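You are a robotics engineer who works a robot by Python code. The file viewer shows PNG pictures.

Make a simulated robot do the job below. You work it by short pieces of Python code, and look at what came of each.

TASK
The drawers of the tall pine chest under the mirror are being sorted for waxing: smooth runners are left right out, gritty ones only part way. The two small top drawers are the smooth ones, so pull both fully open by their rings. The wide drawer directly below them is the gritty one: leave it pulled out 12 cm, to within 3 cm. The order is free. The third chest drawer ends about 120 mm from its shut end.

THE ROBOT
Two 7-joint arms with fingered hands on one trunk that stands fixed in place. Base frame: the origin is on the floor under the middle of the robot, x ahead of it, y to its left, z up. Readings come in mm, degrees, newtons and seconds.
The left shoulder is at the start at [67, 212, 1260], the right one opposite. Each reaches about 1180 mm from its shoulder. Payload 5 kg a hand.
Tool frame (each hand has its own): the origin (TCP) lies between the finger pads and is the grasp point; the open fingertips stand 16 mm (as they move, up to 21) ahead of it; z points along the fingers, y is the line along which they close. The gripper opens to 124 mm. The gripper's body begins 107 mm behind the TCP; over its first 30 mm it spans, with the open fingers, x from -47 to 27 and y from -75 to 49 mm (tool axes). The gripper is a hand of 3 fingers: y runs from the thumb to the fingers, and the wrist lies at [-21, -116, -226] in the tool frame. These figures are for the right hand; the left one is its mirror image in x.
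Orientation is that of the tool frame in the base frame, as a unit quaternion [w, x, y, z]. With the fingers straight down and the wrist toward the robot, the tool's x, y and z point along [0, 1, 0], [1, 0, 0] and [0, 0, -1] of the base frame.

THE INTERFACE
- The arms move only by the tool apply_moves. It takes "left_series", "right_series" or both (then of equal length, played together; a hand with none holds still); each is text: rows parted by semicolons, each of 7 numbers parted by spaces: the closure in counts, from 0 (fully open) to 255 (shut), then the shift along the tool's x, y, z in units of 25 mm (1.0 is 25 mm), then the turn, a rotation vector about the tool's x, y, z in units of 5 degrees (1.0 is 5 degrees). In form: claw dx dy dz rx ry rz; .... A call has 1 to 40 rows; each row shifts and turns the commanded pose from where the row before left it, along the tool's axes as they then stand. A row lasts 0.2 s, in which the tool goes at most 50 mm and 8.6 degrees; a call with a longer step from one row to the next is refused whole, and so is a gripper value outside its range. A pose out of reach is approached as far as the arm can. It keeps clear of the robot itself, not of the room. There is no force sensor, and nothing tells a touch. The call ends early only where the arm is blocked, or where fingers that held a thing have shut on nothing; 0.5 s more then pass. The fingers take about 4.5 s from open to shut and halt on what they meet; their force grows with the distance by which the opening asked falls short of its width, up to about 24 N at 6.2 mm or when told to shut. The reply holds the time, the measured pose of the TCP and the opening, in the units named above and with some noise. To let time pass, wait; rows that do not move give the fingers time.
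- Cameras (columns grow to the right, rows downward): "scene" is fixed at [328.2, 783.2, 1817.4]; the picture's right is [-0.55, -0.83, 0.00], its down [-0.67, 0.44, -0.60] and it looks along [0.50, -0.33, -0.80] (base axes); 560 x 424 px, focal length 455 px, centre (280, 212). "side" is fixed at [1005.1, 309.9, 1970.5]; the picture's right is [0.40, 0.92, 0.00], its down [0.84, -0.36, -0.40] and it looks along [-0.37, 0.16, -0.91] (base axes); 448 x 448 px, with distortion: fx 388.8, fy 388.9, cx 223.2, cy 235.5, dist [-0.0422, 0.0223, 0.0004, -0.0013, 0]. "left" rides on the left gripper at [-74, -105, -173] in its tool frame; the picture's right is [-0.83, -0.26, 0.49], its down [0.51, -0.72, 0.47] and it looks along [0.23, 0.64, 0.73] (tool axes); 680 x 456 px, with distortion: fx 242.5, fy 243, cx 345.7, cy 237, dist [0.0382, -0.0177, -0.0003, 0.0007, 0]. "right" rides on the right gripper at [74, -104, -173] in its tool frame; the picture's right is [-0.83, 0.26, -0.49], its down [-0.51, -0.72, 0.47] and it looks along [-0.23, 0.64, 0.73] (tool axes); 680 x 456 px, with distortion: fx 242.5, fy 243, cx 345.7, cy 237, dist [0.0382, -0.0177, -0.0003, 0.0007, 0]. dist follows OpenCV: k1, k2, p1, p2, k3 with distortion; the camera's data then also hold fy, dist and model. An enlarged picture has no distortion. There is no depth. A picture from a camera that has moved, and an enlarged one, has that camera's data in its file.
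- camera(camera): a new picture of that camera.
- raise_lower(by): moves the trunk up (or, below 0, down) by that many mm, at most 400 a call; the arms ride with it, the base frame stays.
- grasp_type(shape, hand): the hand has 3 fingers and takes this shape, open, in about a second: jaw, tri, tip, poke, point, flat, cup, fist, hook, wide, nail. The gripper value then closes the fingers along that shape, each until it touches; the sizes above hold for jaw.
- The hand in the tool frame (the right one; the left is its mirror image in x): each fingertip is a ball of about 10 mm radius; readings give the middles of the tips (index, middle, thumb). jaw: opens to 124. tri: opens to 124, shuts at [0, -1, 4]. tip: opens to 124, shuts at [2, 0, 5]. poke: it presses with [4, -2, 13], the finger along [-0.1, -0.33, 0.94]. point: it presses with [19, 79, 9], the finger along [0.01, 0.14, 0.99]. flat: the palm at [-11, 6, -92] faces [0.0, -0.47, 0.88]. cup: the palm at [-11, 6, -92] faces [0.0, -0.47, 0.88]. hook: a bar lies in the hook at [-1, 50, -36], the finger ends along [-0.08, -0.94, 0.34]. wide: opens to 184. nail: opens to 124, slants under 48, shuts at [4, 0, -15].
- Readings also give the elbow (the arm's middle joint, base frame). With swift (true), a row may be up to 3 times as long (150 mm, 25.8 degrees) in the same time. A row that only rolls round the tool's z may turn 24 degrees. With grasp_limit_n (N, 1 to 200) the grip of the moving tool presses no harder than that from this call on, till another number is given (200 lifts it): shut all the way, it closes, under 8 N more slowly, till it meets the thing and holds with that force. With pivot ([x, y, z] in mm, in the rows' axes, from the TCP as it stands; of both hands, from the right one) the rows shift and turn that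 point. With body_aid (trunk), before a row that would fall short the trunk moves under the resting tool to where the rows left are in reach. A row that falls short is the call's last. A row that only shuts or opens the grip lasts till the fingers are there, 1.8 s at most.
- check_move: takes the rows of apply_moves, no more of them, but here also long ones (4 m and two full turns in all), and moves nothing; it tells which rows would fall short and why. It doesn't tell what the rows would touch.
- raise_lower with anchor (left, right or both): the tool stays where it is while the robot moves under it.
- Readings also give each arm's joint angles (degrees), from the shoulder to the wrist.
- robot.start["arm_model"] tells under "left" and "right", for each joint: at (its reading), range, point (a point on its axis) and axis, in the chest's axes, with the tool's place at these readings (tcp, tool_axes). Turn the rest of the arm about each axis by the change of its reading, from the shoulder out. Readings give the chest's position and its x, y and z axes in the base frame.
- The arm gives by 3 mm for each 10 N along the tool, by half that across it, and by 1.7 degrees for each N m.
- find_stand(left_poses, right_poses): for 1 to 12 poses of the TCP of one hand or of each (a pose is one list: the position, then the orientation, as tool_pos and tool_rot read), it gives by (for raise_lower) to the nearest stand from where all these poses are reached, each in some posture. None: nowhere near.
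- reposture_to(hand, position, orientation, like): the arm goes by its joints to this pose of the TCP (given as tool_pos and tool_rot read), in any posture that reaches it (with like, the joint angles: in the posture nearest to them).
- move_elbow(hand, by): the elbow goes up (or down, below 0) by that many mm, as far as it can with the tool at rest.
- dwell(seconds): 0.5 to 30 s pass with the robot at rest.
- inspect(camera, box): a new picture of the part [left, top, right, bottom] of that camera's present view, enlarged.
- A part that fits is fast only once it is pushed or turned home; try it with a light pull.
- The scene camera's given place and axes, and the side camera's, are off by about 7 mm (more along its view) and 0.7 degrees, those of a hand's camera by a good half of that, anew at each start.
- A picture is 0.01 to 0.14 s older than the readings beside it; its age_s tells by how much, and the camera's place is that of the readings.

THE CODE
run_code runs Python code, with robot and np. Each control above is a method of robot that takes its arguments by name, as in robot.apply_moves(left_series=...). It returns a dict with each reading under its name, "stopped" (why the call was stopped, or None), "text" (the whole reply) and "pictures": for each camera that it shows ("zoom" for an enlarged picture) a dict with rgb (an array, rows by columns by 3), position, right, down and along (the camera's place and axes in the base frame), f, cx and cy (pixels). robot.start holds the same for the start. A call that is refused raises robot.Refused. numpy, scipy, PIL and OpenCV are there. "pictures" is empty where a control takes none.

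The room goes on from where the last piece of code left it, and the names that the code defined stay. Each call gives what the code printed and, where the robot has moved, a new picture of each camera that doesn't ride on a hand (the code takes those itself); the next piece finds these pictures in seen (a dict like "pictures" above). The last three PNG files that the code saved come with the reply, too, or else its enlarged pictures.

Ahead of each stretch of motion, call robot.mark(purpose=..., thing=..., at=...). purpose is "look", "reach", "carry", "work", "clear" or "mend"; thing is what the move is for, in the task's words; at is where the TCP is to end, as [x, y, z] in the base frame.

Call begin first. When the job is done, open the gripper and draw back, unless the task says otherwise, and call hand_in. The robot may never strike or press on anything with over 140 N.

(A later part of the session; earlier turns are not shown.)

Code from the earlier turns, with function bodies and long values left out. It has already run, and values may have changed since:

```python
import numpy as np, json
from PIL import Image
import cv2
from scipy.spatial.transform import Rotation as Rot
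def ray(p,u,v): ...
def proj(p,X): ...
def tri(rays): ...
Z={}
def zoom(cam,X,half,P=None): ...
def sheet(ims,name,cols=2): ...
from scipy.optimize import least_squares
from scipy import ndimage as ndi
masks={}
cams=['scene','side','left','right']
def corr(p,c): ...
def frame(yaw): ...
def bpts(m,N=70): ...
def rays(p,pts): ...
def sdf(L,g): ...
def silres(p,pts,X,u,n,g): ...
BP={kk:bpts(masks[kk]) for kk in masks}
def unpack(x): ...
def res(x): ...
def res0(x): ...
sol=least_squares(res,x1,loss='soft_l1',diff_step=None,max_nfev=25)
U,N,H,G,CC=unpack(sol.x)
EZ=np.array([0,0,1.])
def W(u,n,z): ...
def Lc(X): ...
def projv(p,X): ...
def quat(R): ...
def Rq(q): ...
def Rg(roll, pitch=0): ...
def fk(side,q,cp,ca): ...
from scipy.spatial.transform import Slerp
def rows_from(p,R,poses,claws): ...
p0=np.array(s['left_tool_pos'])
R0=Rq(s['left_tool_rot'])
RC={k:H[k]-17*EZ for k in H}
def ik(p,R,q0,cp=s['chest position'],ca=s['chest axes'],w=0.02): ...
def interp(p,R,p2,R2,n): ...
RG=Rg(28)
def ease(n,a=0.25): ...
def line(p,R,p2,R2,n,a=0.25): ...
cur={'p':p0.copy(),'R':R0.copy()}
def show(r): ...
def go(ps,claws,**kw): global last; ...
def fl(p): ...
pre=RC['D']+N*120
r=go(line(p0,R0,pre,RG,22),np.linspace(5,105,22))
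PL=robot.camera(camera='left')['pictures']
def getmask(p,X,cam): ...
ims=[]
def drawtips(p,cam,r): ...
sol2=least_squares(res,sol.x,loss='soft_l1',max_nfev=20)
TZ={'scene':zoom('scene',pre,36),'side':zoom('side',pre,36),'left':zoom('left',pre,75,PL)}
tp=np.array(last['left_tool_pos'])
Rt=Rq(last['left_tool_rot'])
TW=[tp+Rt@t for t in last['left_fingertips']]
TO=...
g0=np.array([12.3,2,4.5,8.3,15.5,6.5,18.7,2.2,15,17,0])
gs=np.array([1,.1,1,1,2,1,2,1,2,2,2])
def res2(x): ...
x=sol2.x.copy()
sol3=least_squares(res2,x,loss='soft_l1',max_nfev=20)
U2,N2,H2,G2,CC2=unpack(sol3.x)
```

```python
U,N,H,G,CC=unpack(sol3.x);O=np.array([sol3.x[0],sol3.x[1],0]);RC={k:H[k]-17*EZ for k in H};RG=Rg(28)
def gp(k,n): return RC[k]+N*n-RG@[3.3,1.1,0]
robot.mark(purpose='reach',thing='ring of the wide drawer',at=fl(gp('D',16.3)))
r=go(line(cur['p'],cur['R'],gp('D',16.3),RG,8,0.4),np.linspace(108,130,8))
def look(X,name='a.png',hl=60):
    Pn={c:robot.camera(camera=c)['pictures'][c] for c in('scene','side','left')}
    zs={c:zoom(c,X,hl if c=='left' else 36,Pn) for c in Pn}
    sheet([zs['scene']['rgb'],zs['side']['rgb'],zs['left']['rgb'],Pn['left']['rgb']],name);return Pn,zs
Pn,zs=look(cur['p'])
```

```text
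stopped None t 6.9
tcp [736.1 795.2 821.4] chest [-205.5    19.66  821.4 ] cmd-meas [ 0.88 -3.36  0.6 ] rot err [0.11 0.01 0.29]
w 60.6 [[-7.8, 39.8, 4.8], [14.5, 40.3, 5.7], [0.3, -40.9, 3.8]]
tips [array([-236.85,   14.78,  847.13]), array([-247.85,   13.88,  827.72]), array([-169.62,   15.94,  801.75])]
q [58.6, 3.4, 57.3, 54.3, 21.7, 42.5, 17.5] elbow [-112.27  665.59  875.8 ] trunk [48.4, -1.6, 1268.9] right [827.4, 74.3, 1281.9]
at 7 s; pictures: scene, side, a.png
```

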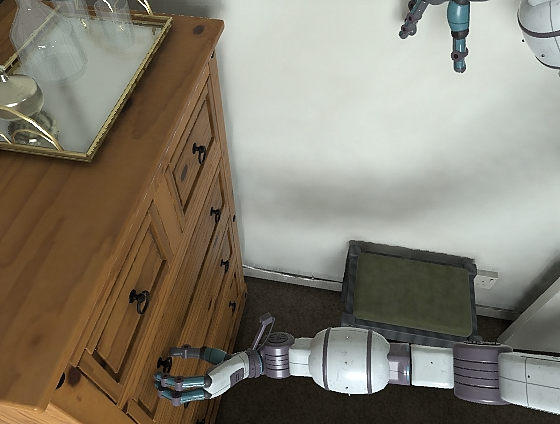

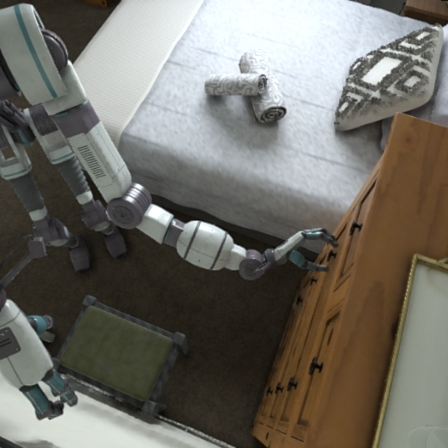

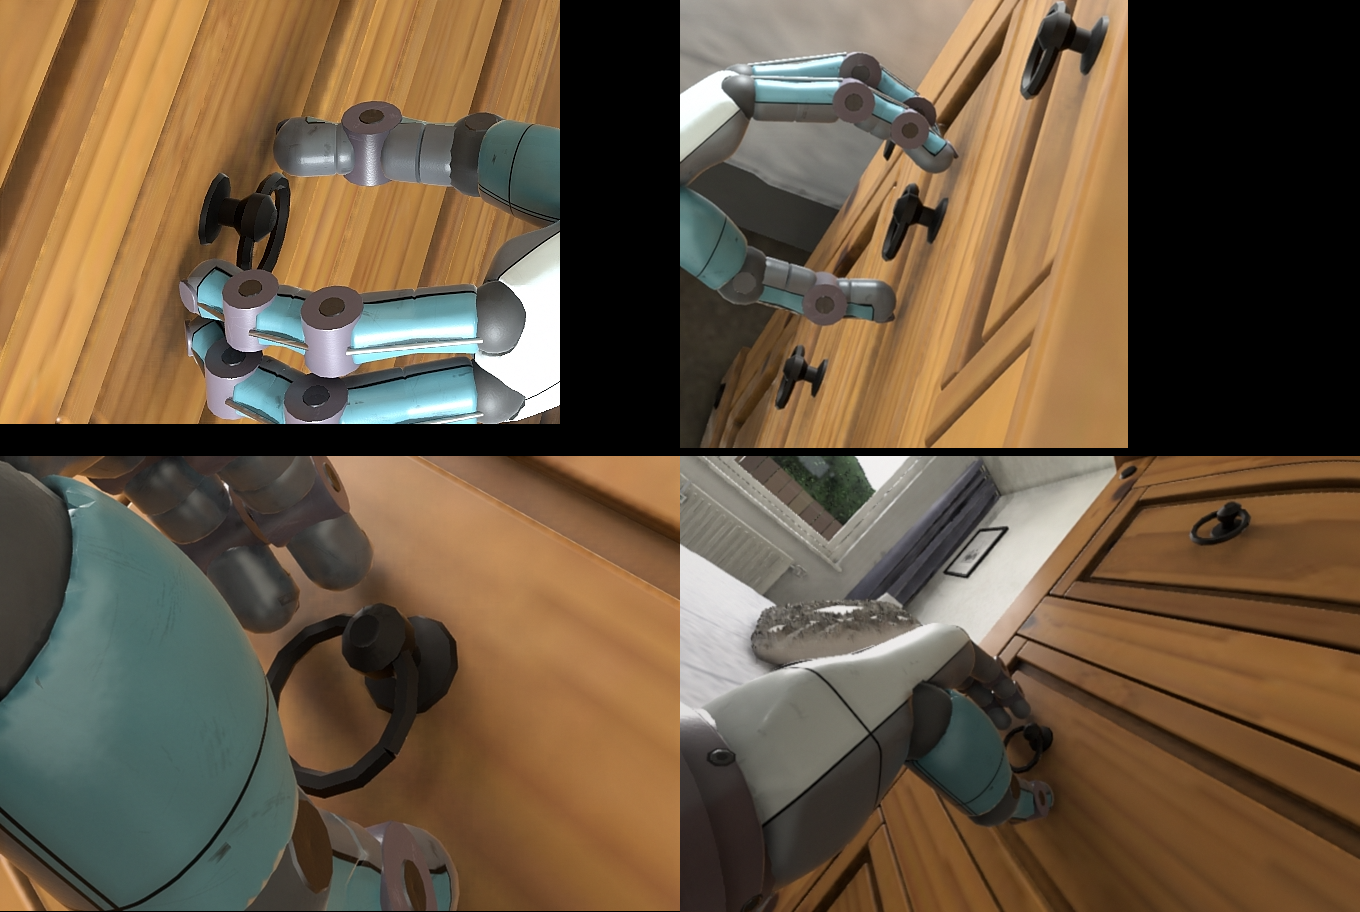

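```python
def overlay(p,cam,X):
    im=p['rgb'].copy();q=corr(p,CC[cam])
    for th in np.linspace(0,6.28,40):
        for Y,col in((X-17*EZ+16*N+18.7*(U*np.cos(th)+EZ*np.sin(th)),(0,255,0)),(X+N+12.2*(U*np.cos(th)+EZ*np.sin(th)),(0,255,255))):
            u,v=proj(q,Y);cv2.circle(im,(int(round(u)),int(round(v))),1,col,-1)
    o=dict(p);o['rgb']=im;return o
sheet([drawtips(overlay(zs[c],c,H['D']),c,last) for c in zs],'b.png')
robot.mark(purpose='reach',thing='ring of the wide drawer',at=fl(gp('D',18.8)))
r=go([(gp('D',18.8),RG)]*2,[145,255])
Pn,zs=look(cur['p'])
```

```text
stopped None t 9.1
tcp [734.9 799.5 822.6] chest [-209.39   17.46  822.6 ] cmd-meas [ 4.77  1.34 -0.6 ] rot err [-0.28  0.12  0.02]
w 23.4 [[-8.7, 21.7, 4.4], [14.8, 16.1, 2.0], [0.3, -6.1, -1.6]]
tips [array([-224.48,   13.15,  840.48]), array([-230.56,   15.57,  817.1 ]), array([-204.14,   19.03,  819.47])]
q [58.5, 3.5, 57.5, 54.6, 21.8, 42.4, 17.4] elbow [-112.78  668.91  871.9 ] trunk [48.9, -0.4, 1268.6] right [828.1, 74.6, 1281.9]
at 10 s; pictures: scene, side, b.png, a.png
```

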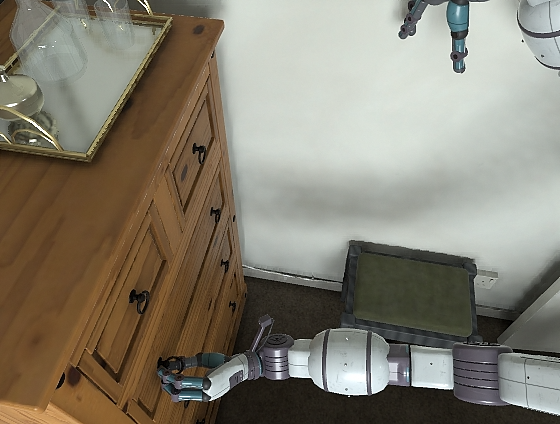

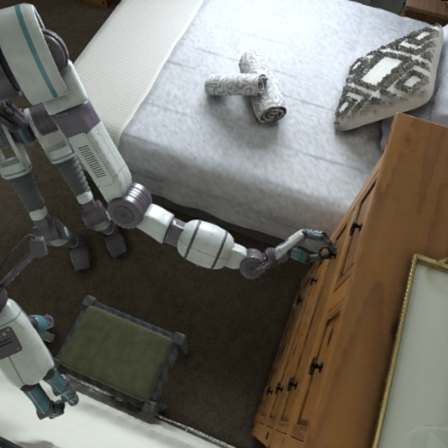

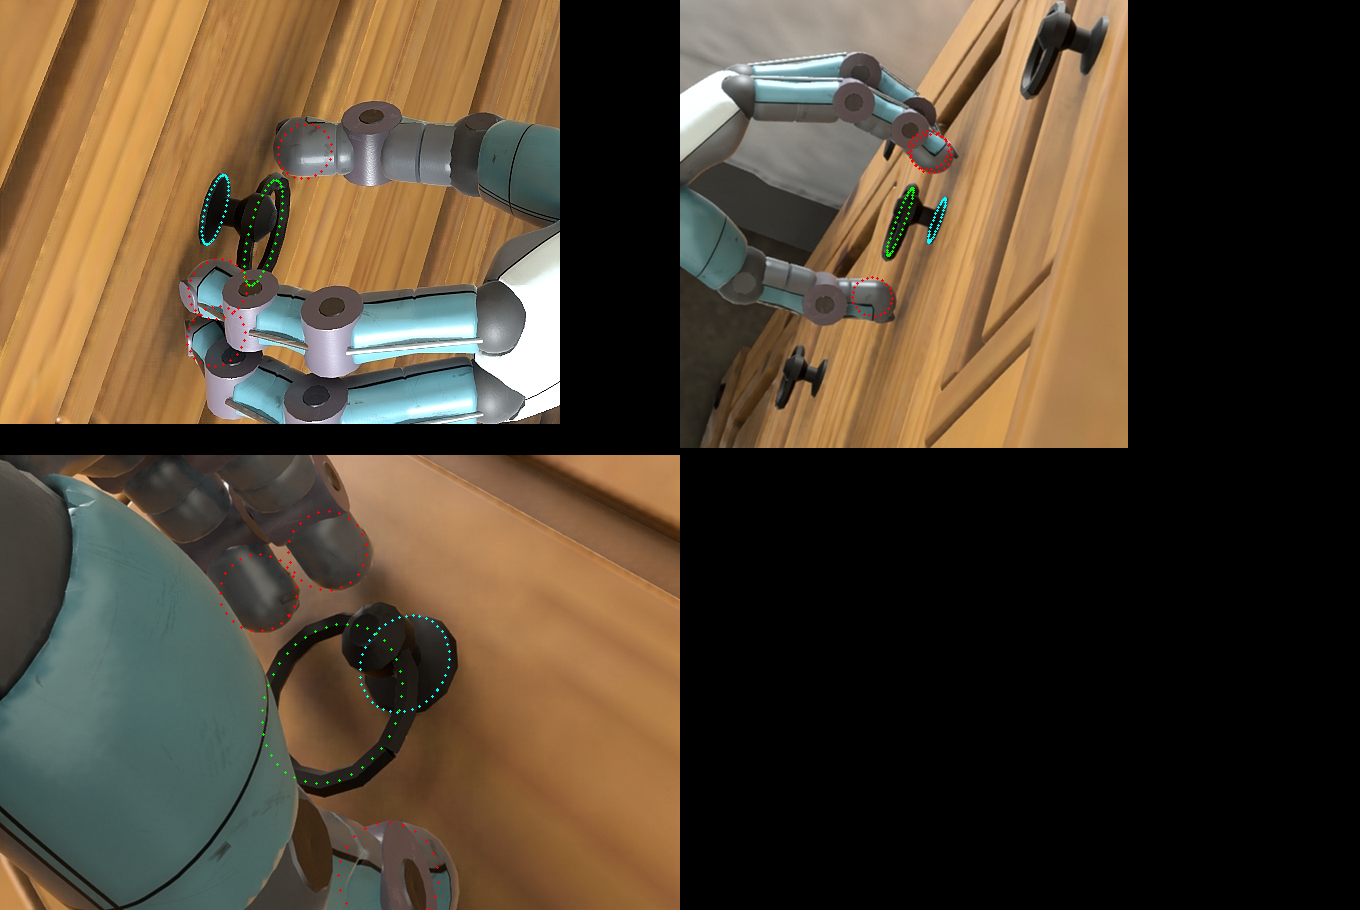

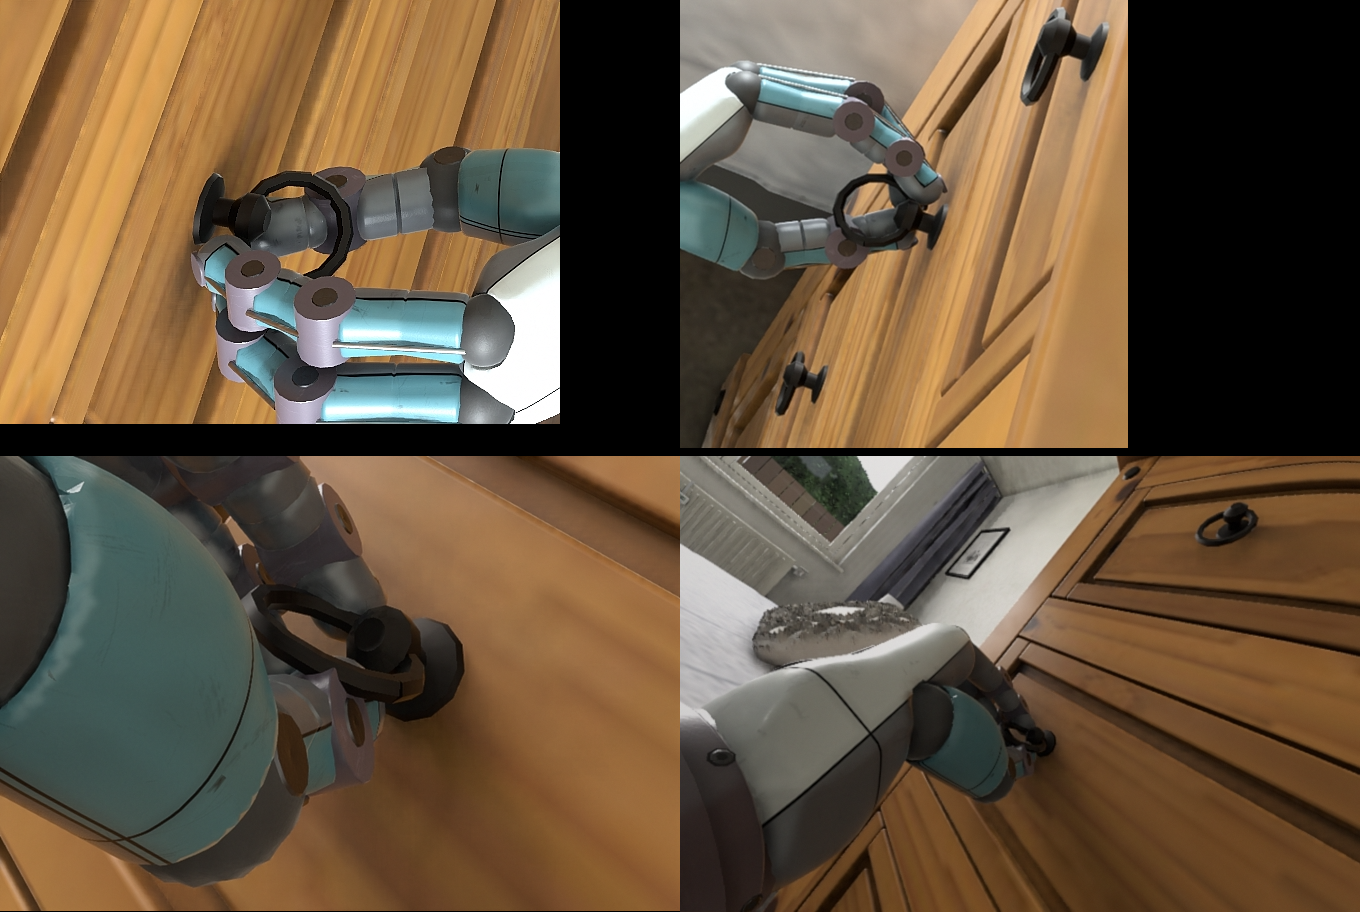

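```python
def ty(c): return 71.5-0.2353*c
def pose_thumb(T,R,c): return (W(*T)-R@[0.2,-ty(c),4.5],R)
ps=[];cl=[]
pe,Re=pose_thumb((-208,21,816),Rg(33),212)
for t,c in zip((0.33,0.67,1),(232,220,210)):
    ps.append((cur['p']+(pe-cur['p'])*t,Rg(28+5*t*t)));cl.append(c)
for t in ease(10,0.2):
    ps.append(pose_thumb((-208-3*t,21+13*min(1,t*1.6),816+1.5*t),Rg(33+57*t),205));cl.append(205)
print(robot.check_move(left_series=rows_from(cur['p'],cur['R'],ps,cl))['text'])
robot.mark(purpose='mend',thing='ring of the wide drawer',at=fl(ps[-1][0]))
r=go(ps,cl)
Pn,zs=look(cur['p'])
```

```text
every row is in reach
left fingertips at the last pose, as now bent (base frame): [[727.0, 784.0, 861.0], [709.0, 798.0, 852.0], [717.0, 786.0, 836.0]]
stopped None t 12.8
tcp [716.3 785.8 841.2] chest [-212.9    40.29  841.2 ] cmd-meas [ 2.1  -1.79 -0.44] rot err [-0.19 -0.09  0.17]
w 24.2 [[-7.8, 23.4, 4.7], [14.8, 17.6, 2.3], [1.5, -12.9, 0.2]]
tips [array([-205.03,   35.68,  864.59]), array([-227.65,   38.03,  858.85]), array([-214.44,   40.04,  828.31])]
q [43.1, 13.1, 43.1, 59.1, -2.1, 46.3, -1.3] elbow [-244.57  694.86  832.4 ] trunk [49.0, 0.4, 1268.8] right [828.0, 74.1, 1281.3]
at 13 s; pictures: scene, side, a.png
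```

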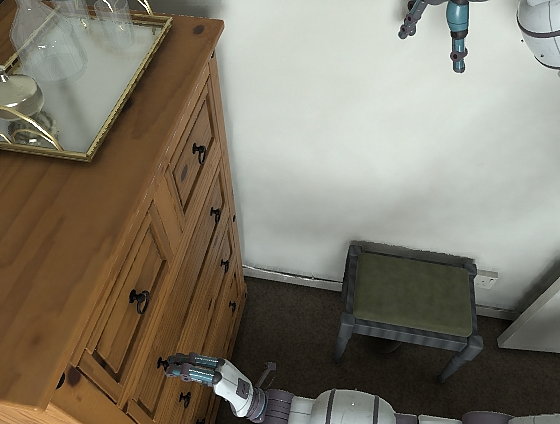

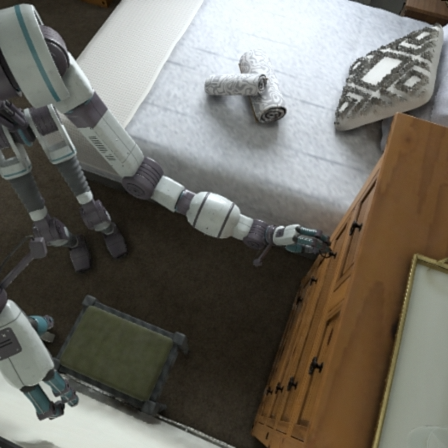

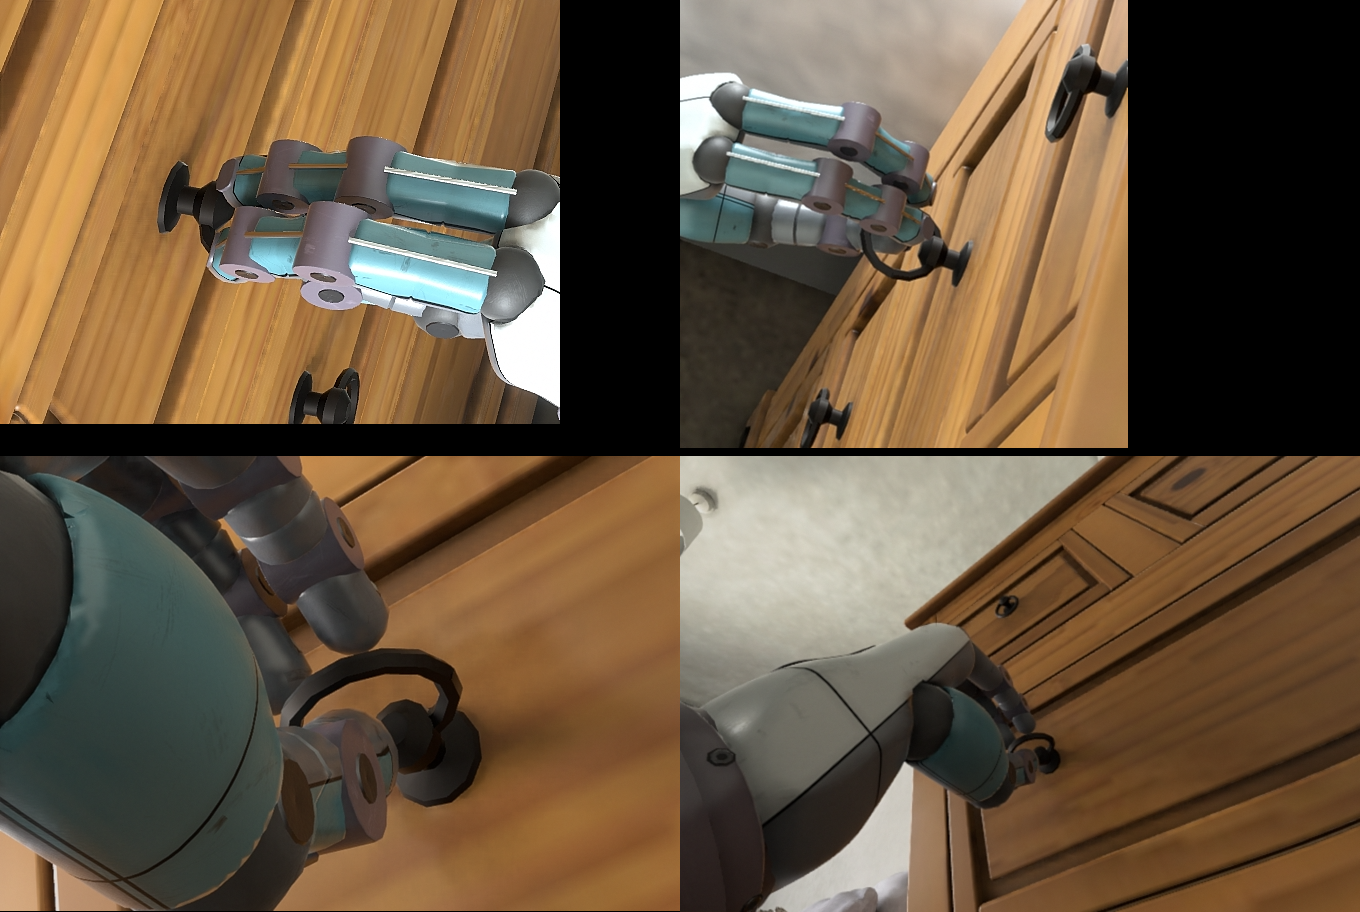

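```python
RV=Rg(90)
pg=W(-210,39.5,840.5)
robot.mark(purpose='reach',thing='ring of the wide drawer',at=fl(pg))
r=go([(pg,RV)]*2,[218,255])
Pn,zs=look(cur['p'],hl=45)
```

```text
stopped None t 14.5
tcp [716.8 785.4 840.3] chest [-212.27   40.22  840.3 ] cmd-meas [ 2.27 -0.72  0.2 ] rot err [-0.19 -0.09  0.17]
w 0.0 [[-7.7, 5.9, 4.3], [16.3, 7.6, 4.7], [-0.2, -7.0, 3.0]]
tips [array([-204.54,   35.95,  846.19]), array([-228.54,   35.52,  847.96]), array([-212.08,   37.2 ,  833.31])]
q [43.2, 13.0, 43.0, 59.1, -2.1, 46.3, -1.3] elbow [-243.22  693.81  828.9 ] trunk [49.1, 0.4, 1268.8] right [828.1, 74.0, 1281.3]
at 15 s; pictures: scene, side, a.png
```

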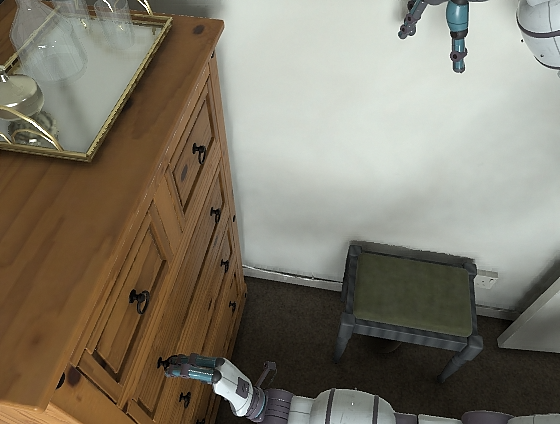

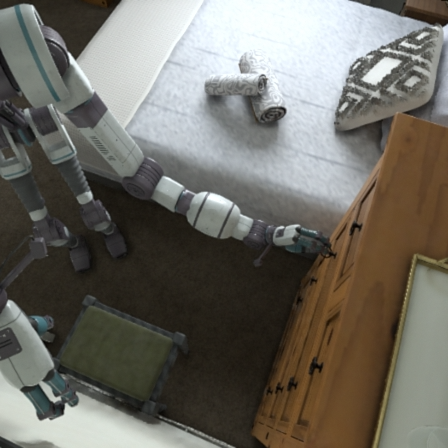

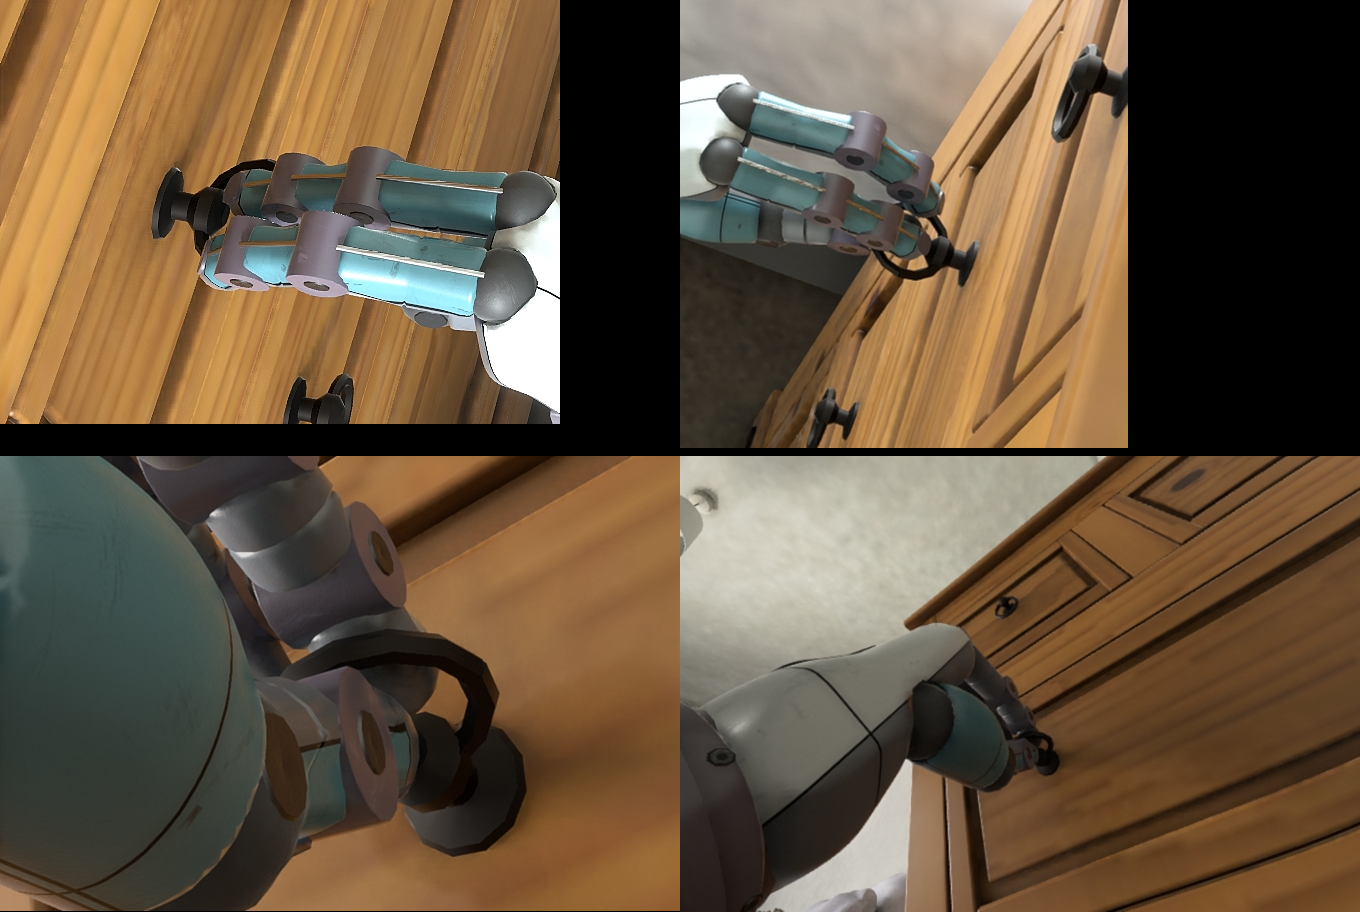

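```python
pe=cur['p']+N*128
robot.mark(purpose='work',thing='wide drawer',at=fl(pe))
r=go(line(cur['p'],RV,pe,RV,15,0.3),255)
Pn,zs=look(cur['p'],hl=45)
sheet([overlay(zs[c],c,H['D']+120*N)['rgb'] for c in zs],'b.png')
```

```text
stopped None t 18.1
tcp [630.9 697.3 841.9] chest [-210.97  163.26  841.9 ] cmd-meas [ 0.97  4.24 -1.4 ] rot err [-0.16 -0.02  0.24]
w 0.0 [[-9.8, 5.3, 3.0], [15.7, 7.2, 4.7], [0.6, -5.7, 1.6]]
tips [array([-201.15,  160.28,  847.17]), array([-226.64,  158.58,  849.18]), array([-211.6 ,  161.64,  836.21])]
q [30.8, 1.6, 44.0, 81.5, -1.3, 40.7, -2.0] elbow [-246.05  828.72  787.7 ] trunk [47.5, 0.5, 1269.4] right [827.8, 75.3, 1280.7]
at 18 s; pictures: scene, side, a.png, b.png
```

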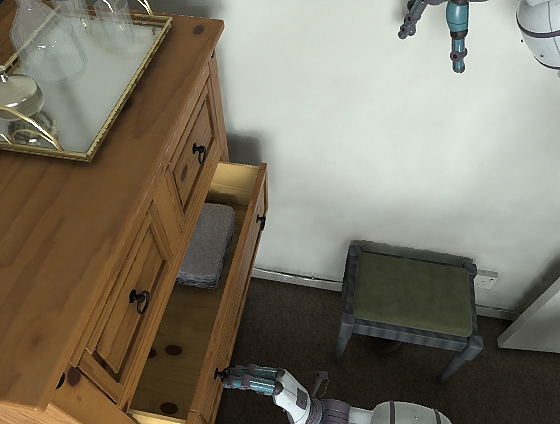

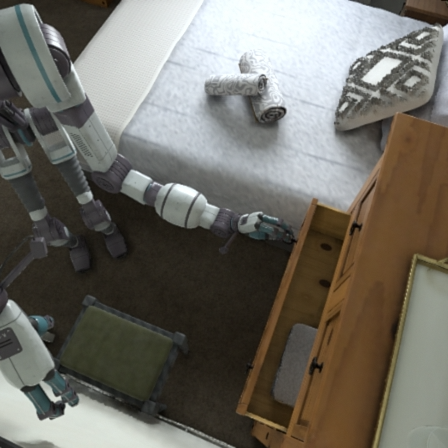

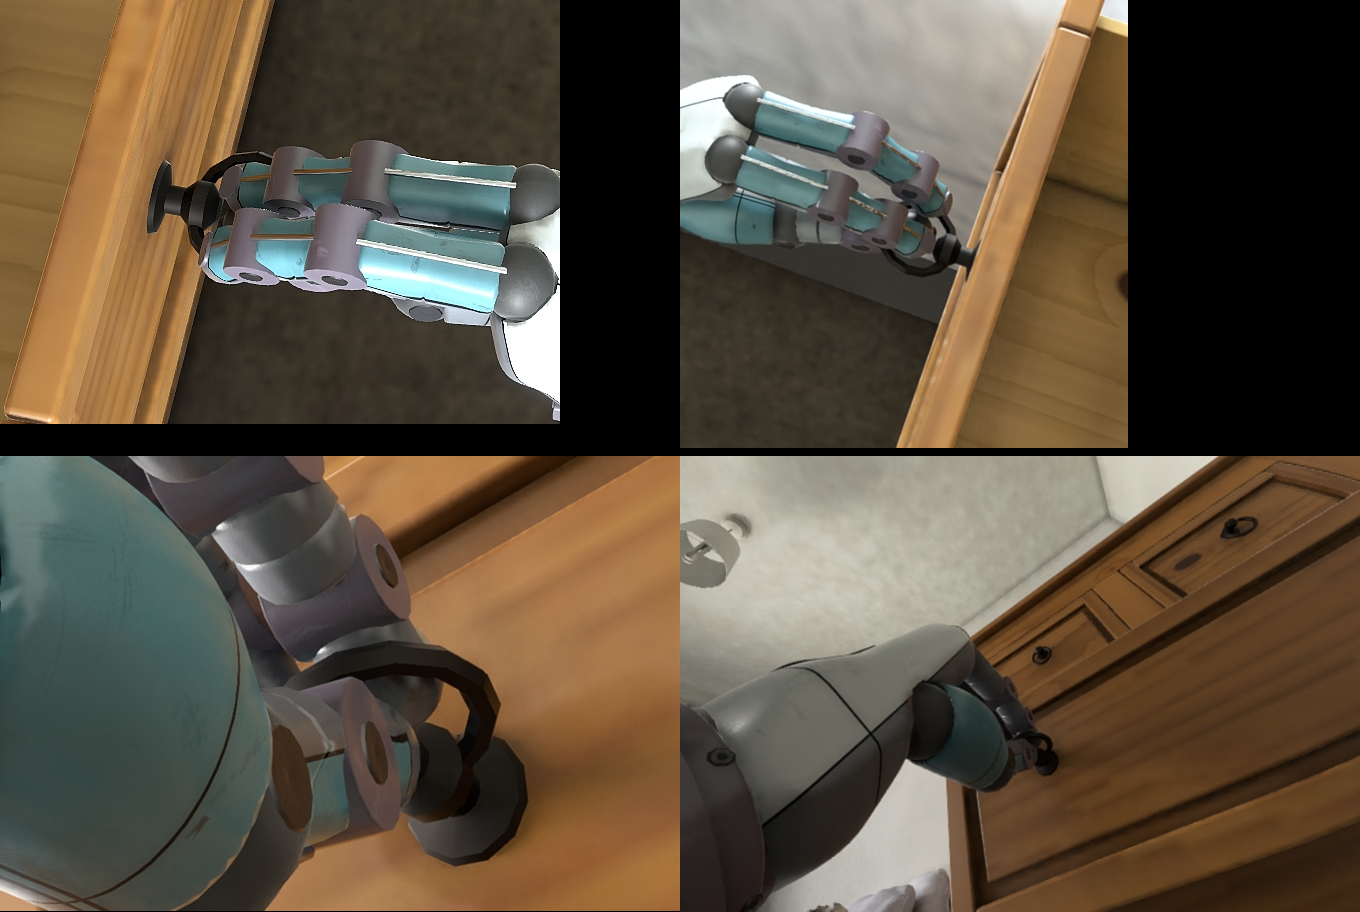

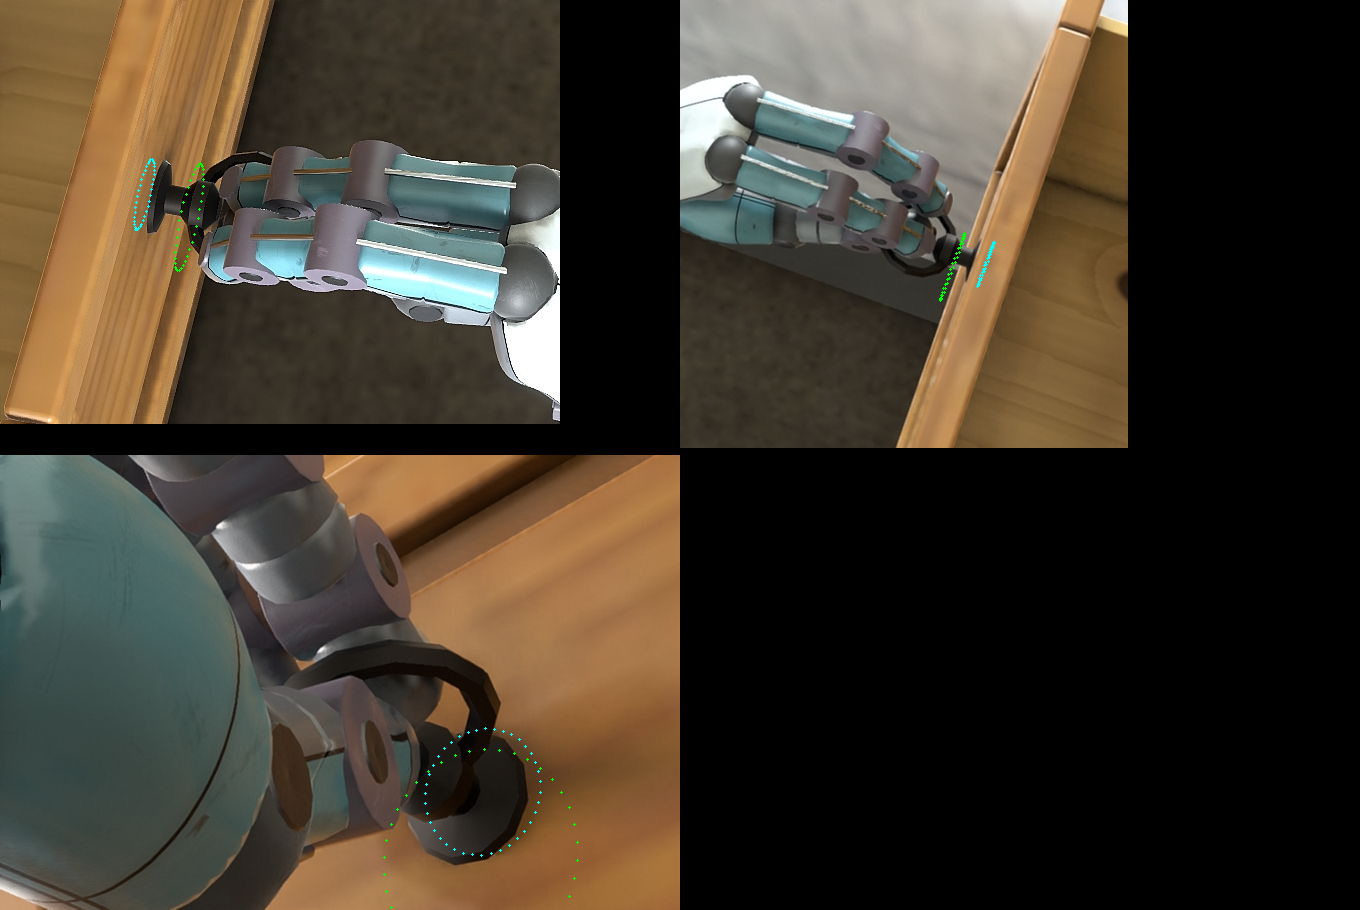

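```python
def bez(cps,R1,R2,n,a=0.25):
    from math import comb
    cps=np.array(cps,float);m=len(cps)-1;t=np.linspace(0,1,400)
    P=sum(comb(m,i)*np.outer((1-t)**(m-i)*t**i,cps[i]) for i in range(m+1))
    L=np.r_[0,np.cumsum(np.linalg.norm(np.diff(P,axis=0),axis=1))];sl=Slerp([0,1],Rot.from_matrix([R1,R2]))
    return [(W(*[np.interp(e*L[-1],L,P[:,j]) for j in range(3)]),sl(min(e,1)).as_matrix()) for e in ease(n,a)]
RS=Rg(90,-6);CS=143
def thumb_at(k,dn,dz,R=None,c=CS):
    h=Lc(H[k]);return pose_thumb((h[0]-3.5,h[1]+16+dn,h[2]+dz),RS if R is None else R,c)
preA=Lc(thumb_at('A',45,-53)[0]);print(preA)
c0=Lc(cur['p'])-[0,4,0]
rel=[(W(*c0),RV),(W(*c0),RV)]
trav=bez([c0,c0+[0,110,-10],[-60,250,1020],preA+[0,150,10],preA],RV,RS,22)
for p,R in trav: print(Lc(p).round())
rest=[thumb_at('A',-2,-53),(W(178,39.5,1103.5),RV),(W(178,240,1103.5),RV),(W(178,340,1103.5),RV),(W(178,440,1103.5),RV)]
print(robot.check_move(left_series=rows_from(cur['p'],cur['R'],rel+trav+rest,[CS]*29))['text'])
```

```text
[ 177.72   69.43 1083.92]
[-210.  169.  840.]
[-209.  178.  841.]
[-205.  193.  844.]
[-194.  209.  854.]
[-177.  223.  871.]
[-152.  232.  893.]
[-126.  237.  915.]
[-99. 238. 937.]
[-71. 237. 957.]
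[-43. 233. 977.]
[-14. 228. 996.]
[  15.  221. 1013.]
[  43.  212. 1030.]
[  72.  200. 1045.]
[ 100.  185. 1059.]
[ 127.  167. 1070.]
[ 151.  143. 1079.]
[ 166.  120. 1083.]
[ 174.   99. 1085.]
[ 177.   84. 1085.]
[ 178.   75. 1084.]
[ 178.   69. 1084.]
every row is in reach
left fingertips at the last pose, as now bent (base frame): [[719.0, 223.0, 1109.0], [703.0, 241.0, 1112.0], [711.0, 229.0, 1099.0]]
at 18 s; pictures: scene, side
```

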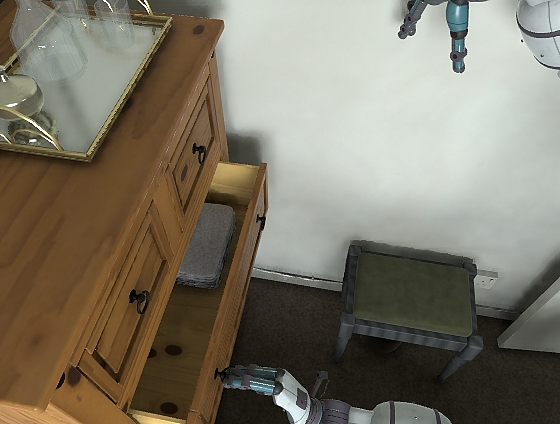

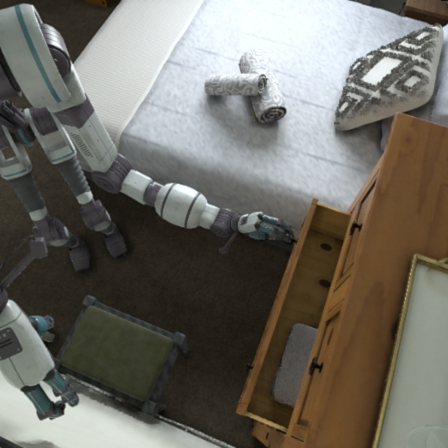

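```python
robot.mark(purpose='clear',thing='ring of the wide drawer',at=fl(rel[-1][0]))
r=go(rel,[245,165])
if r['left_gripper_width']>35 and not r['stopped']:
    robot.mark(purpose='reach',thing='ring of the right small top drawer',at=fl(trav[-1][0]))
    r=go(trav,CS)
def look4(X,name='a.png',hl=50,ov=None):
    Pn={c:robot.camera(camera=c)['pictures'][c] for c in cams}
    zs={c:zoom(c,X,hl if c=='left' else 36,Pn) for c in Pn}
    sheet([(zs[c]['rgb'] if ov is None else drawtips(overlay(zs[c],c,ov),c,last)) for c in cams],name);return Pn,zs
Pn,zs=look4(RC['A']+30*N,ov=H['A'])
```

```text
stopped None t 19.9
tcp [633.1 698.2 841.4] chest [-210.05  161.07  841.4 ] cmd-meas [ 0.05  2.43 -0.9 ] rot err [-0.15 -0.05  0.06]
w 43.1 [[-8.8, 31.3, 5.1], [14.2, 30.7, 4.8], [0.1, -32.0, 3.7]]
tips [array([-201.21,  156.06,  872.7 ]), array([-224.21,  156.34,  872.13]), array([-210.18,  157.29,  809.41])]
q [31.0, 1.7, 44.0, 81.3, -1.3, 40.6, -1.9] elbow [-244.    826.67  785.6 ] trunk [48.8, 1.2, 1268.5] right [828.9, 75.3, 1281.1]
stopped None t 24.7
tcp [ 971.7  489.  1083.7] chest [ 177.5   70.4 1083.7] cmd-meas [ 0.22 -0.97  0.22] rot err [ 0.1   0.04 -0.28]
w 52.3 [[-7.8, 35.8, 4.2], [15.1, 36.4, 4.5], [0.2, -37.2, 2.5]]
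tips [array([ 185.12,   69.9 , 1119.78]), array([ 162.22,   69.67, 1120.3 ]), array([ 177.48,   64.09, 1046.95])]
q [61.6, 4.9, 11.4, 64.5, 32.7, 42.8, -50.9] elbow [-80.85 650.81 894.7 ] trunk [48.7, 1.2, 1268.2] right [828.8, 75.4, 1281.1]
at 25 s; pictures: scene, side, a.png
```

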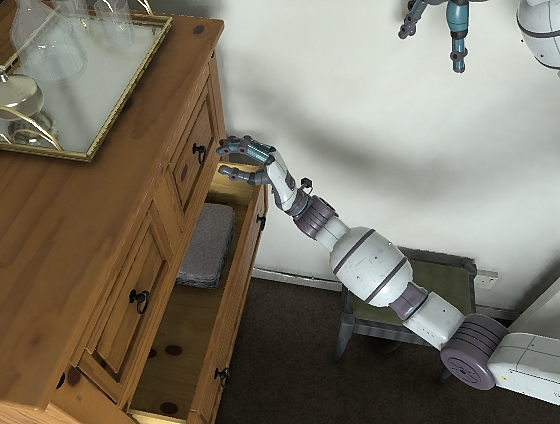

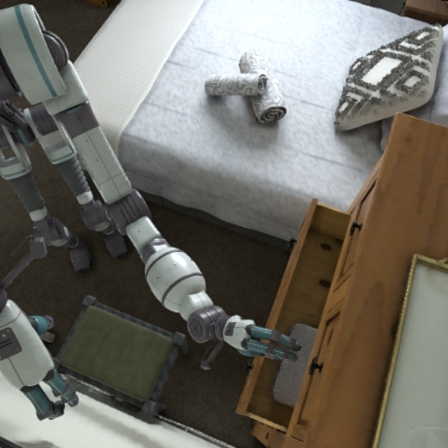

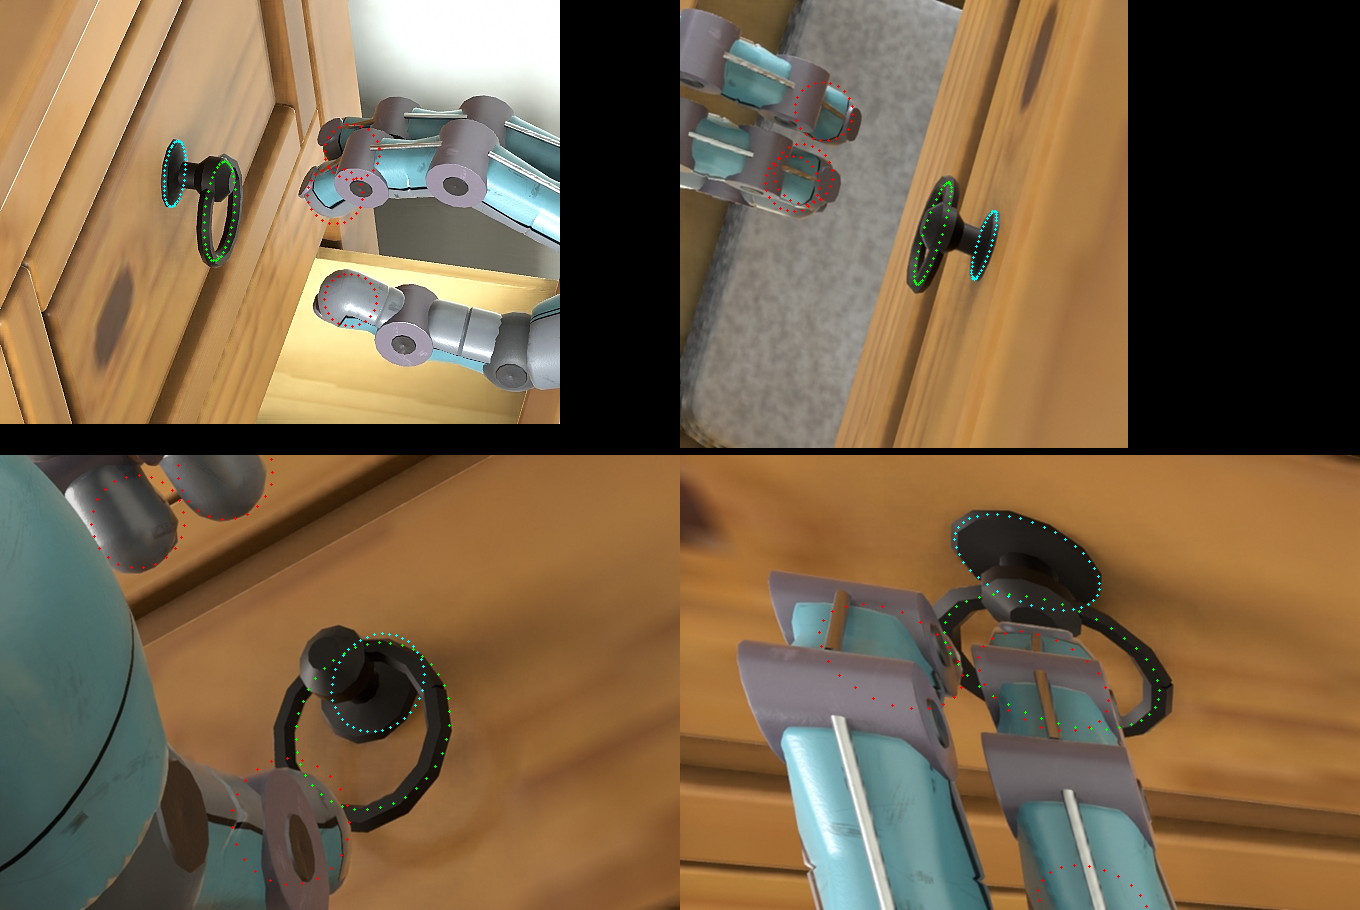

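```python
def scoop(k,dn0=-4,du=0,dz0=0):
    off=du*U+dz0*EZ
    a=thumb_at(k,dn0,-52.5)
    ps=line(cur['p'],cur['R'],a[0]+off,a[1],5,0.4)
    for dn,dz in[(0,-48.5),(0.5,-45.5),(3.5,-44),(8,-42.5),(12.5,-40),(16,-36.5),(18,-33),(19,-31)]:
        p,R=thumb_at(k,dn0+dn,dz);ps.append((p+off,R))
    return ps
ps=scoop('A')
robot.mark(purpose='reach',thing='ring of the right small top drawer',at=fl(ps[-1][0]))
r=go(ps,CS)
Pn,zs=look4(RC['A']+30*N)
```

```text
stopped None t 27.7
tcp [ 993.9  510.7 1104.3] chest [ 177.92   39.36 1104.3 ] cmd-meas [-0.2   0.07  1.62] rot err [ 0.1   0.04 -0.28]
w 54.0 [[-7.8, 35.8, 4.2], [15.1, 36.4, 4.5], [0.2, -37.2, 2.5]]
tips [array([ 185.54,   38.86, 1140.38]), array([ 162.64,   38.63, 1140.9 ]), array([ 177.9 ,   33.05, 1067.55])]
q [65.6, 6.6, 11.5, 60.0, 32.3, 42.4, -49.6] elbow [-73.02 626.5  919.2 ] trunk [49.1, 1.3, 1268.2] right [829.3, 75.4, 1280.7]
at 28 s; pictures: scene, side, a.png
```

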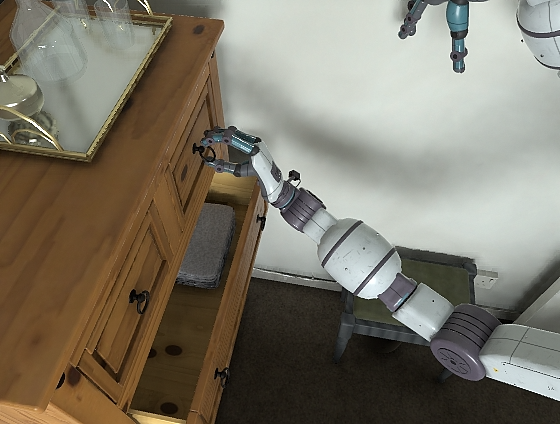

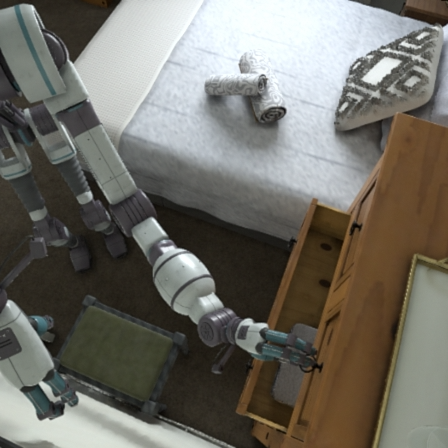

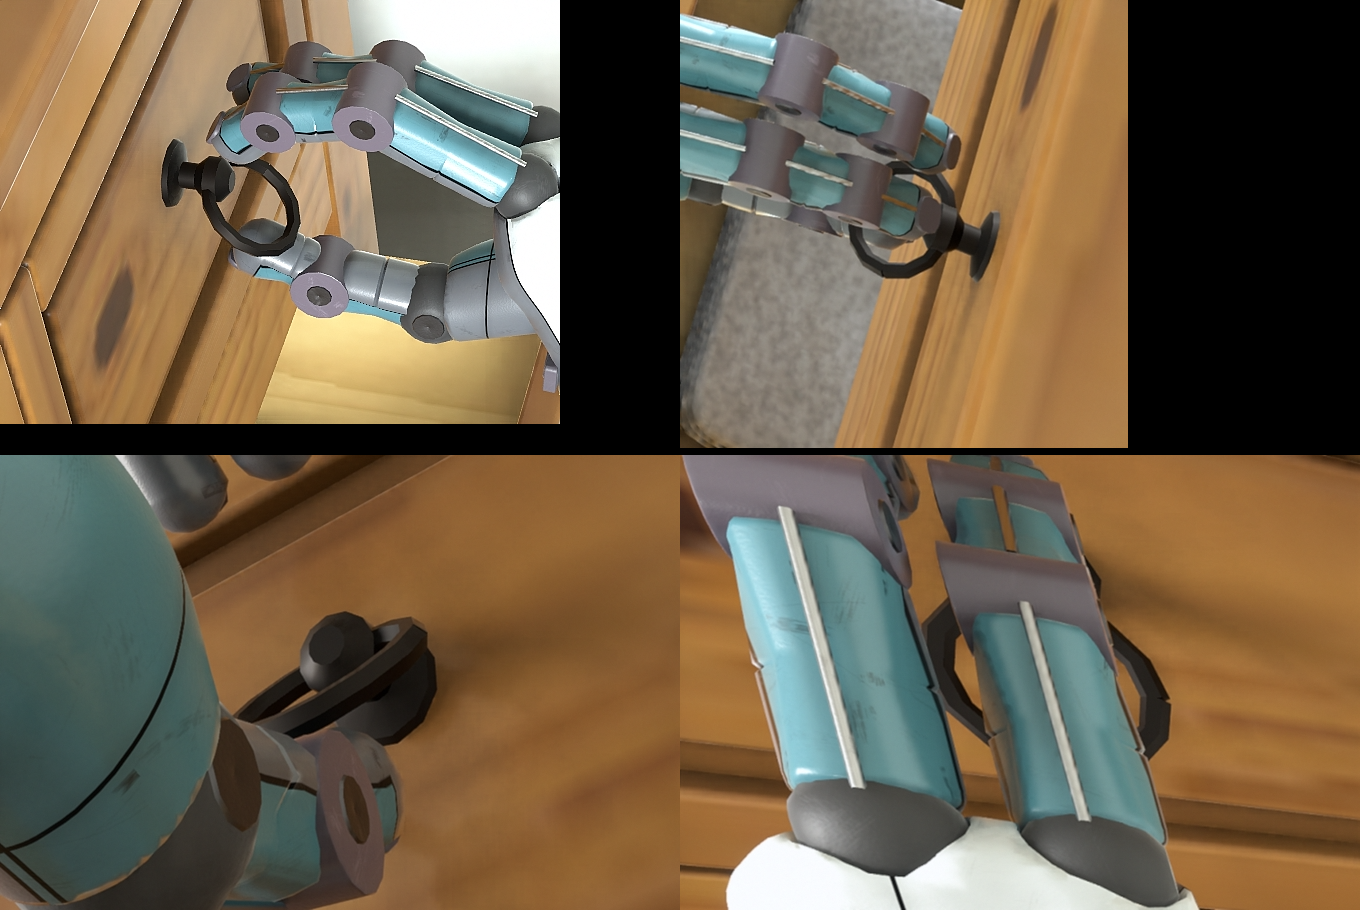

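```python
pg=W(177,41,1104)
robot.mark(purpose='reach',thing='ring of the right small top drawer',at=fl(pg))
r=go(line(cur['p'],cur['R'],pg,RV,4,0.3)+[(pg,RV)],[155,167,179,191,255])
Pn,zs=look4(cur['p'])
```

```text
stopped None t 30.9
tcp [ 991.4  509.6 1105. ] chest [ 176.92   41.9  1105.  ] cmd-meas [ 0.08 -0.9  -1.  ] rot err [-0.24 -0.27 -0.16]
w 0.1 [[-8.6, 6.1, 5.7], [16.3, 7.9, 5.1], [0.6, -12.0, 2.5]]
tips [array([ 185.53,   36.27, 1111.15]), array([ 160.63,   36.76, 1112.88]), array([ 176.37,   39.35, 1093.01])]
q [64.9, 3.2, 16.0, 65.5, 34.7, 34.3, -55.5] elbow [-58.14 647.67 913.7 ] trunk [48.7, 1.1, 1268.3] right [828.8, 75.3, 1281.2]
at 31 s; pictures: scene, side, a.png
```

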